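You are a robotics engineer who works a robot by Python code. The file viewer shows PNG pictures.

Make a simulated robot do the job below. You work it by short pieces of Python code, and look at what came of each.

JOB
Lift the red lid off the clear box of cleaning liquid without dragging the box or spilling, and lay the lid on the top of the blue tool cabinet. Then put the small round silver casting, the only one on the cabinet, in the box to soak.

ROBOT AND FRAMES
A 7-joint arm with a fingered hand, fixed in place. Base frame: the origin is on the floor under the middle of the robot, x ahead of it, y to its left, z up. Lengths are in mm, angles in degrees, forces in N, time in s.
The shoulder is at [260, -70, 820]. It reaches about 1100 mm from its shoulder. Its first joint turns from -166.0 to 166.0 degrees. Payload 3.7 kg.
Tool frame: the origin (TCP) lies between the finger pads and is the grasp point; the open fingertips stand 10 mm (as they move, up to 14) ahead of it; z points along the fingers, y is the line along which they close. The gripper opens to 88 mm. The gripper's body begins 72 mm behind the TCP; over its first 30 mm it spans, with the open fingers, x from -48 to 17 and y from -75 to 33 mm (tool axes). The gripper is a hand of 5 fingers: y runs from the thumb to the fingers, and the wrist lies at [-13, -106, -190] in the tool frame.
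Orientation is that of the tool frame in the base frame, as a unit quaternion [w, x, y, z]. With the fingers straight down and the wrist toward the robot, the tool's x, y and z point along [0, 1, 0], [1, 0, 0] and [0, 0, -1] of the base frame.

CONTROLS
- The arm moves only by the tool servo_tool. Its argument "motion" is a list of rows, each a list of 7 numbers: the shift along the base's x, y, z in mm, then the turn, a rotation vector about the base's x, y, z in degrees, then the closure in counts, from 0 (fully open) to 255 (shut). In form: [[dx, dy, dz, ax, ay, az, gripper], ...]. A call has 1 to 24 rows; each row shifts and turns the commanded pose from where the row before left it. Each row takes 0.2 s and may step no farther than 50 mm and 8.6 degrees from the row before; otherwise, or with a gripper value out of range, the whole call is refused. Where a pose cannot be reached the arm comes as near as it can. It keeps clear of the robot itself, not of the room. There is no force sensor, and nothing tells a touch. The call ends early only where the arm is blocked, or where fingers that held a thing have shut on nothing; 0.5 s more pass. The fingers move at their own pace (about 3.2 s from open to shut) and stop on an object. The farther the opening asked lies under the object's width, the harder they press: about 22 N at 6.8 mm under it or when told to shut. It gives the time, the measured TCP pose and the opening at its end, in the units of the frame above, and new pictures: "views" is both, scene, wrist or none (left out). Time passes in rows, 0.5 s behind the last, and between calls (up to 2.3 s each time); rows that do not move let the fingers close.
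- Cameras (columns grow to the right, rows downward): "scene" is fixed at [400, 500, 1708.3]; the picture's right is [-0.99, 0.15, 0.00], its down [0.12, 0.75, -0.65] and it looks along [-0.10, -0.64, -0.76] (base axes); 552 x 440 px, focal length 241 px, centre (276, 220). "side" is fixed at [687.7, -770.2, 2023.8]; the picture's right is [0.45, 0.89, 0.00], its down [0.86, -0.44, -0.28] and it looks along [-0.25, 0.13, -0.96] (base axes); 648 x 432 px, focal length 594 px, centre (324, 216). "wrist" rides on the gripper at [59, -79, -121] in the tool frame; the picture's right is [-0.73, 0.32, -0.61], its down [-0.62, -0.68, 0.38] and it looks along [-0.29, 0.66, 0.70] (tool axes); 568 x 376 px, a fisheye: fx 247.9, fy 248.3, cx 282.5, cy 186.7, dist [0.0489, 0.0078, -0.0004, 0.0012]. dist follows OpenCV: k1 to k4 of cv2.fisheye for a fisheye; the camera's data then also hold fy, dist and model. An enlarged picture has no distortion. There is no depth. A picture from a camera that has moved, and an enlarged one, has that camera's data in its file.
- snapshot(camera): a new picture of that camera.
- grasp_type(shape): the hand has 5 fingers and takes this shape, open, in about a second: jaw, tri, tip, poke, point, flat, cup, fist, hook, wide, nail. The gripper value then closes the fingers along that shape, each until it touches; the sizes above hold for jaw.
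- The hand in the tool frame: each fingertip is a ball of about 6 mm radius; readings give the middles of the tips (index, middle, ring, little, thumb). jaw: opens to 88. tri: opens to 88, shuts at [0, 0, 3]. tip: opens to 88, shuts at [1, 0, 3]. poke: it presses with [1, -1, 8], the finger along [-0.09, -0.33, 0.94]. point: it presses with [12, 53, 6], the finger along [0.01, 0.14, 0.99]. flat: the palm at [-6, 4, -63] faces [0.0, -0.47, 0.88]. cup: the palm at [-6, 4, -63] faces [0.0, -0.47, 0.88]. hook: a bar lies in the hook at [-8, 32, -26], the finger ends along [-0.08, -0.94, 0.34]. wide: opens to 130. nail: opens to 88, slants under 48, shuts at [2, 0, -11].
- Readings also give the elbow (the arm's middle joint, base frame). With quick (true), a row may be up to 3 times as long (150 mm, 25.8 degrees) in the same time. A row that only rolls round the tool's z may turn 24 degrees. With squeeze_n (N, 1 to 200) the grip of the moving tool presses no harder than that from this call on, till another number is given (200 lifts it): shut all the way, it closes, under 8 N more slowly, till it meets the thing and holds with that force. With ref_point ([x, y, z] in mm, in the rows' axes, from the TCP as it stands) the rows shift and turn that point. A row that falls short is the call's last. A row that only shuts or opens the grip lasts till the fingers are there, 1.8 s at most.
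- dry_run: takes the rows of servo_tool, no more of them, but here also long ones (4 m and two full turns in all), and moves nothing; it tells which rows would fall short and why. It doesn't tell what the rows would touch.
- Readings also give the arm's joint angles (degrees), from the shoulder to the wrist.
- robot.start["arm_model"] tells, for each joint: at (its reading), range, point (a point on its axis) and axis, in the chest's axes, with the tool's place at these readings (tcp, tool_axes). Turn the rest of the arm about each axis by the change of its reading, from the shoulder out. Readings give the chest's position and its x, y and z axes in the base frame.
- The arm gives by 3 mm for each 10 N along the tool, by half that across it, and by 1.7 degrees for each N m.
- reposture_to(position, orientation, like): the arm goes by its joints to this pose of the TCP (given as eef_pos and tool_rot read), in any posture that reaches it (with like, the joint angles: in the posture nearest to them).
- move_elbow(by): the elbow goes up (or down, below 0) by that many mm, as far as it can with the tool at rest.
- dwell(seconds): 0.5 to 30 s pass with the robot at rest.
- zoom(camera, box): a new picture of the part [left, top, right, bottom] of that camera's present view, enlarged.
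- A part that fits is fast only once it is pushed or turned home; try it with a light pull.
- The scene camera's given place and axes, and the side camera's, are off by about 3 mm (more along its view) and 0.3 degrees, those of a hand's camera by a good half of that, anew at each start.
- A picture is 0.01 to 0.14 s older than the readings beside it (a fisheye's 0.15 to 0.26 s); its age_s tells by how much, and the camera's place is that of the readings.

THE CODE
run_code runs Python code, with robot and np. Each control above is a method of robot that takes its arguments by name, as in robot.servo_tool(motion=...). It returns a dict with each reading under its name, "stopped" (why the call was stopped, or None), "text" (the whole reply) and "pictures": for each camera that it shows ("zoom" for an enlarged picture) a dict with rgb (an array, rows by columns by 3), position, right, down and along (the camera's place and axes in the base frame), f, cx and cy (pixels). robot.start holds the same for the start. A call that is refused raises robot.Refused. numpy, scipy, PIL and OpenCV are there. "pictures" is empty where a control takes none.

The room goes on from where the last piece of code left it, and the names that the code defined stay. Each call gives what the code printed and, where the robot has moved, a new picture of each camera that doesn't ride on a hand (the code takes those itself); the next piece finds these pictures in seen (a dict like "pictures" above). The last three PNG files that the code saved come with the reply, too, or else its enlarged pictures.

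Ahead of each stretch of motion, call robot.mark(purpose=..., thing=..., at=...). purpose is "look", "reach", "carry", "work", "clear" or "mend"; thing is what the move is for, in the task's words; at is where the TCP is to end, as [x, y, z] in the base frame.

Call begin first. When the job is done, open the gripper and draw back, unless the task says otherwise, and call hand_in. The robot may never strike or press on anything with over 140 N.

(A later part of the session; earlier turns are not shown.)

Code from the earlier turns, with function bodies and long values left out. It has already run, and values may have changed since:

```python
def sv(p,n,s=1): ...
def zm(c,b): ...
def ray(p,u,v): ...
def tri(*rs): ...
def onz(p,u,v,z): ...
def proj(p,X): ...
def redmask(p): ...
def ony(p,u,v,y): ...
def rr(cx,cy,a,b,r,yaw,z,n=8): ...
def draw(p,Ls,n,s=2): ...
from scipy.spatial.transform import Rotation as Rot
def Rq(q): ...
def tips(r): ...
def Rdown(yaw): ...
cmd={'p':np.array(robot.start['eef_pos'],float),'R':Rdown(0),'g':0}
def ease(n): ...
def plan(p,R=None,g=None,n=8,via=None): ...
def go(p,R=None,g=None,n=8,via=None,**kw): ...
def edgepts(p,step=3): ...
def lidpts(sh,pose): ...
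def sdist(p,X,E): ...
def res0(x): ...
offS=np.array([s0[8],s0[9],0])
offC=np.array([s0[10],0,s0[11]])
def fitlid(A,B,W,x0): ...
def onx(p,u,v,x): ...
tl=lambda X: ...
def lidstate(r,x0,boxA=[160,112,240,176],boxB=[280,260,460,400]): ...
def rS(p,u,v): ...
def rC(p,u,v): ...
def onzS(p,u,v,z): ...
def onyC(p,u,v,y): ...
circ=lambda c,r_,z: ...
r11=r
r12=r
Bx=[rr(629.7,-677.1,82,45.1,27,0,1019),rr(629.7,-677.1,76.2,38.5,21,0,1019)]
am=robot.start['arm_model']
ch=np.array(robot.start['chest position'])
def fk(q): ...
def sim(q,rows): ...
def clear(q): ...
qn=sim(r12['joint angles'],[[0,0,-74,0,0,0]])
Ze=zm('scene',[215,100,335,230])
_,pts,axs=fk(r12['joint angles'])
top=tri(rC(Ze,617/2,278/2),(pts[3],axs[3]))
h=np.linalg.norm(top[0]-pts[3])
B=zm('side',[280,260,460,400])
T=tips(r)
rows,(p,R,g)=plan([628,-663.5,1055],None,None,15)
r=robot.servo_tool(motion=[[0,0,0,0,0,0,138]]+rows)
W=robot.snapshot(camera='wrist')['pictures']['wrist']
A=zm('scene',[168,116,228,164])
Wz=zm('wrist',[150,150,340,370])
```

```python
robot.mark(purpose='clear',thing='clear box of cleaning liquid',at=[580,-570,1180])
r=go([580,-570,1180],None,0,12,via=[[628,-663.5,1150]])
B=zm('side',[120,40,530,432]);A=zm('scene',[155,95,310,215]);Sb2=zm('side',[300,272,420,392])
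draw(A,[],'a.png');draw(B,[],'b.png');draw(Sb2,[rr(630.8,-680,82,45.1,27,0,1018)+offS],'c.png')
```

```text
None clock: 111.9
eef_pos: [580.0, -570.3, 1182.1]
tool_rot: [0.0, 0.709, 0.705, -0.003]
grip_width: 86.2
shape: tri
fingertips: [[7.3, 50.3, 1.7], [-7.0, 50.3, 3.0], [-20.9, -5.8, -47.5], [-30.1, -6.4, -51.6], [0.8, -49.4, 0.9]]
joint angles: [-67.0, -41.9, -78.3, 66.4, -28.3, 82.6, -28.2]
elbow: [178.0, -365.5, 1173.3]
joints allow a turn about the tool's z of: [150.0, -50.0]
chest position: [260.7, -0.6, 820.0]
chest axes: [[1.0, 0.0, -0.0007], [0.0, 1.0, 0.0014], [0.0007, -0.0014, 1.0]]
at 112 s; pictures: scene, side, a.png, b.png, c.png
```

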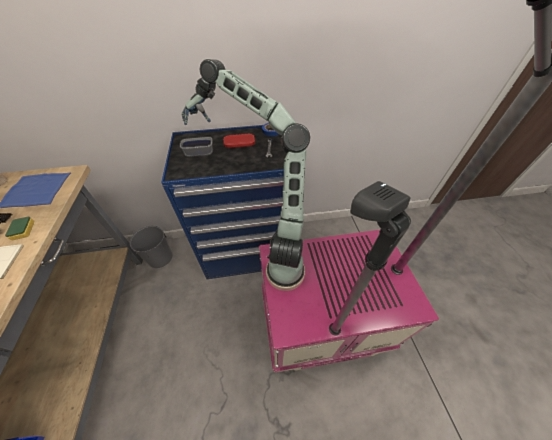

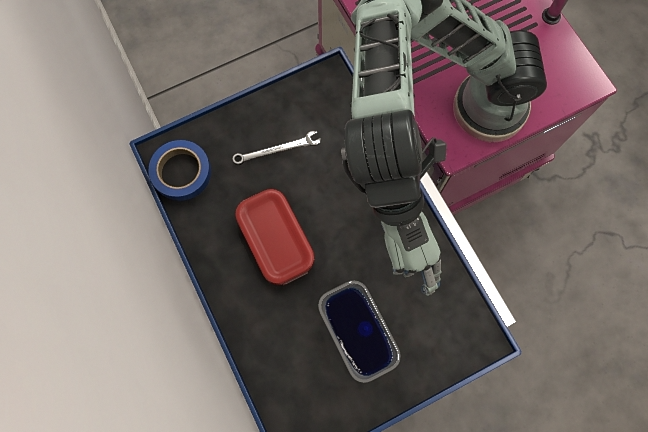

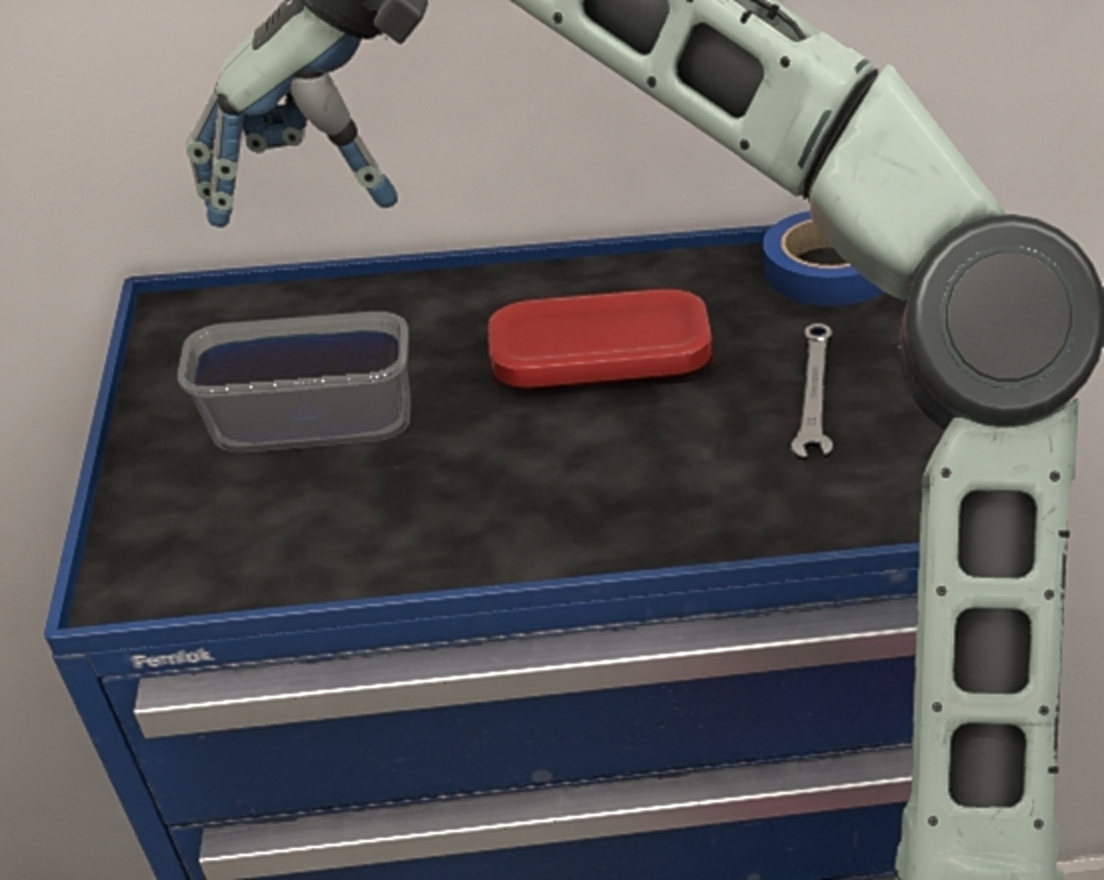

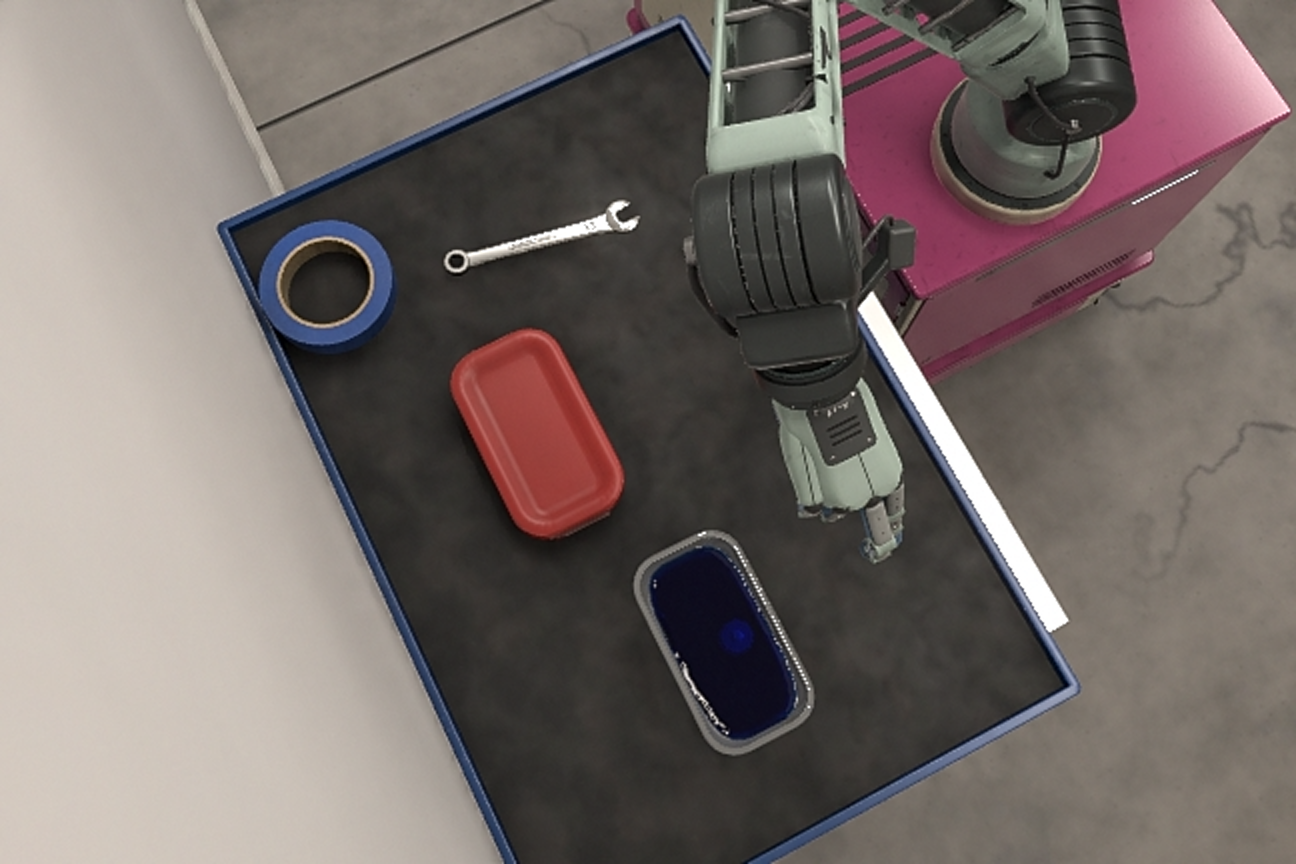

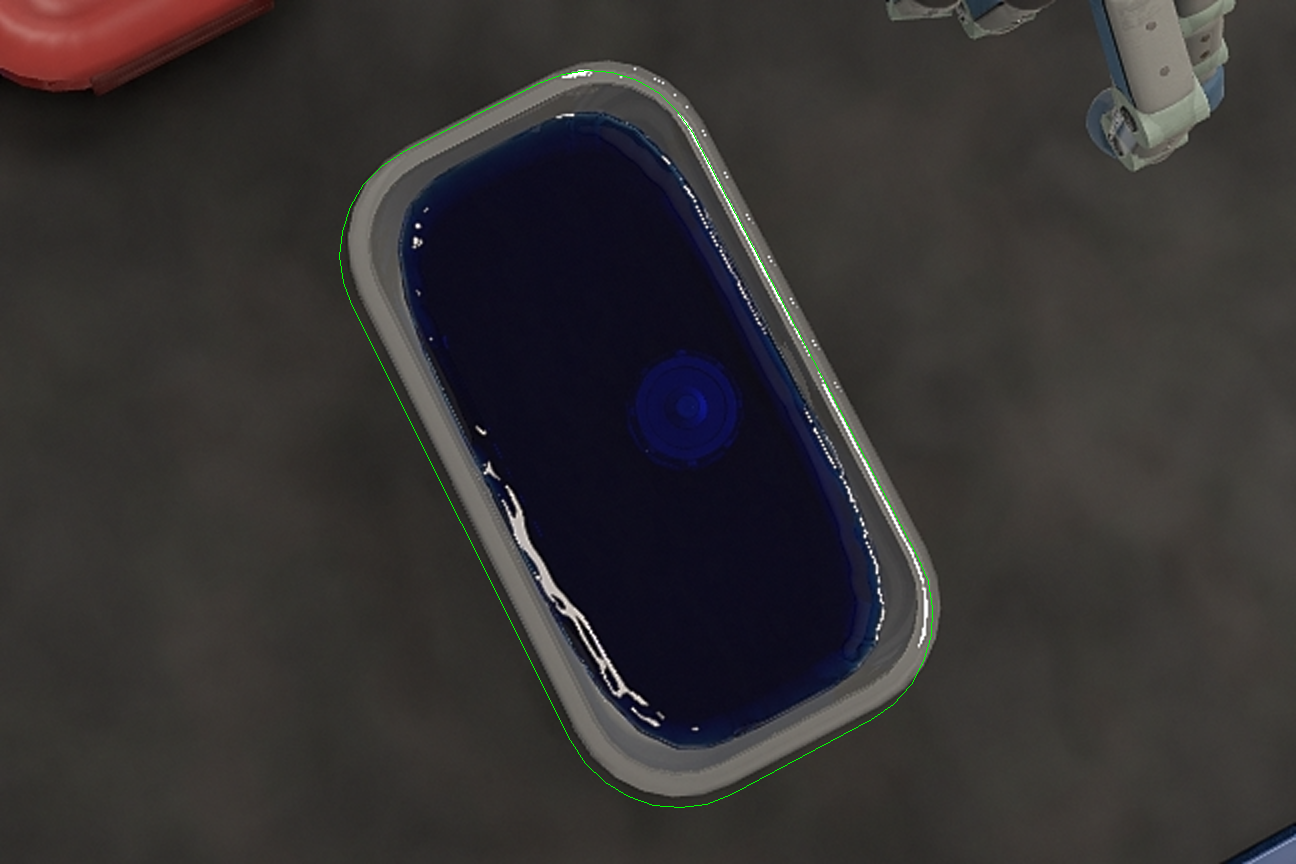

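Request:
hand_in()

```text
Handed in.
```

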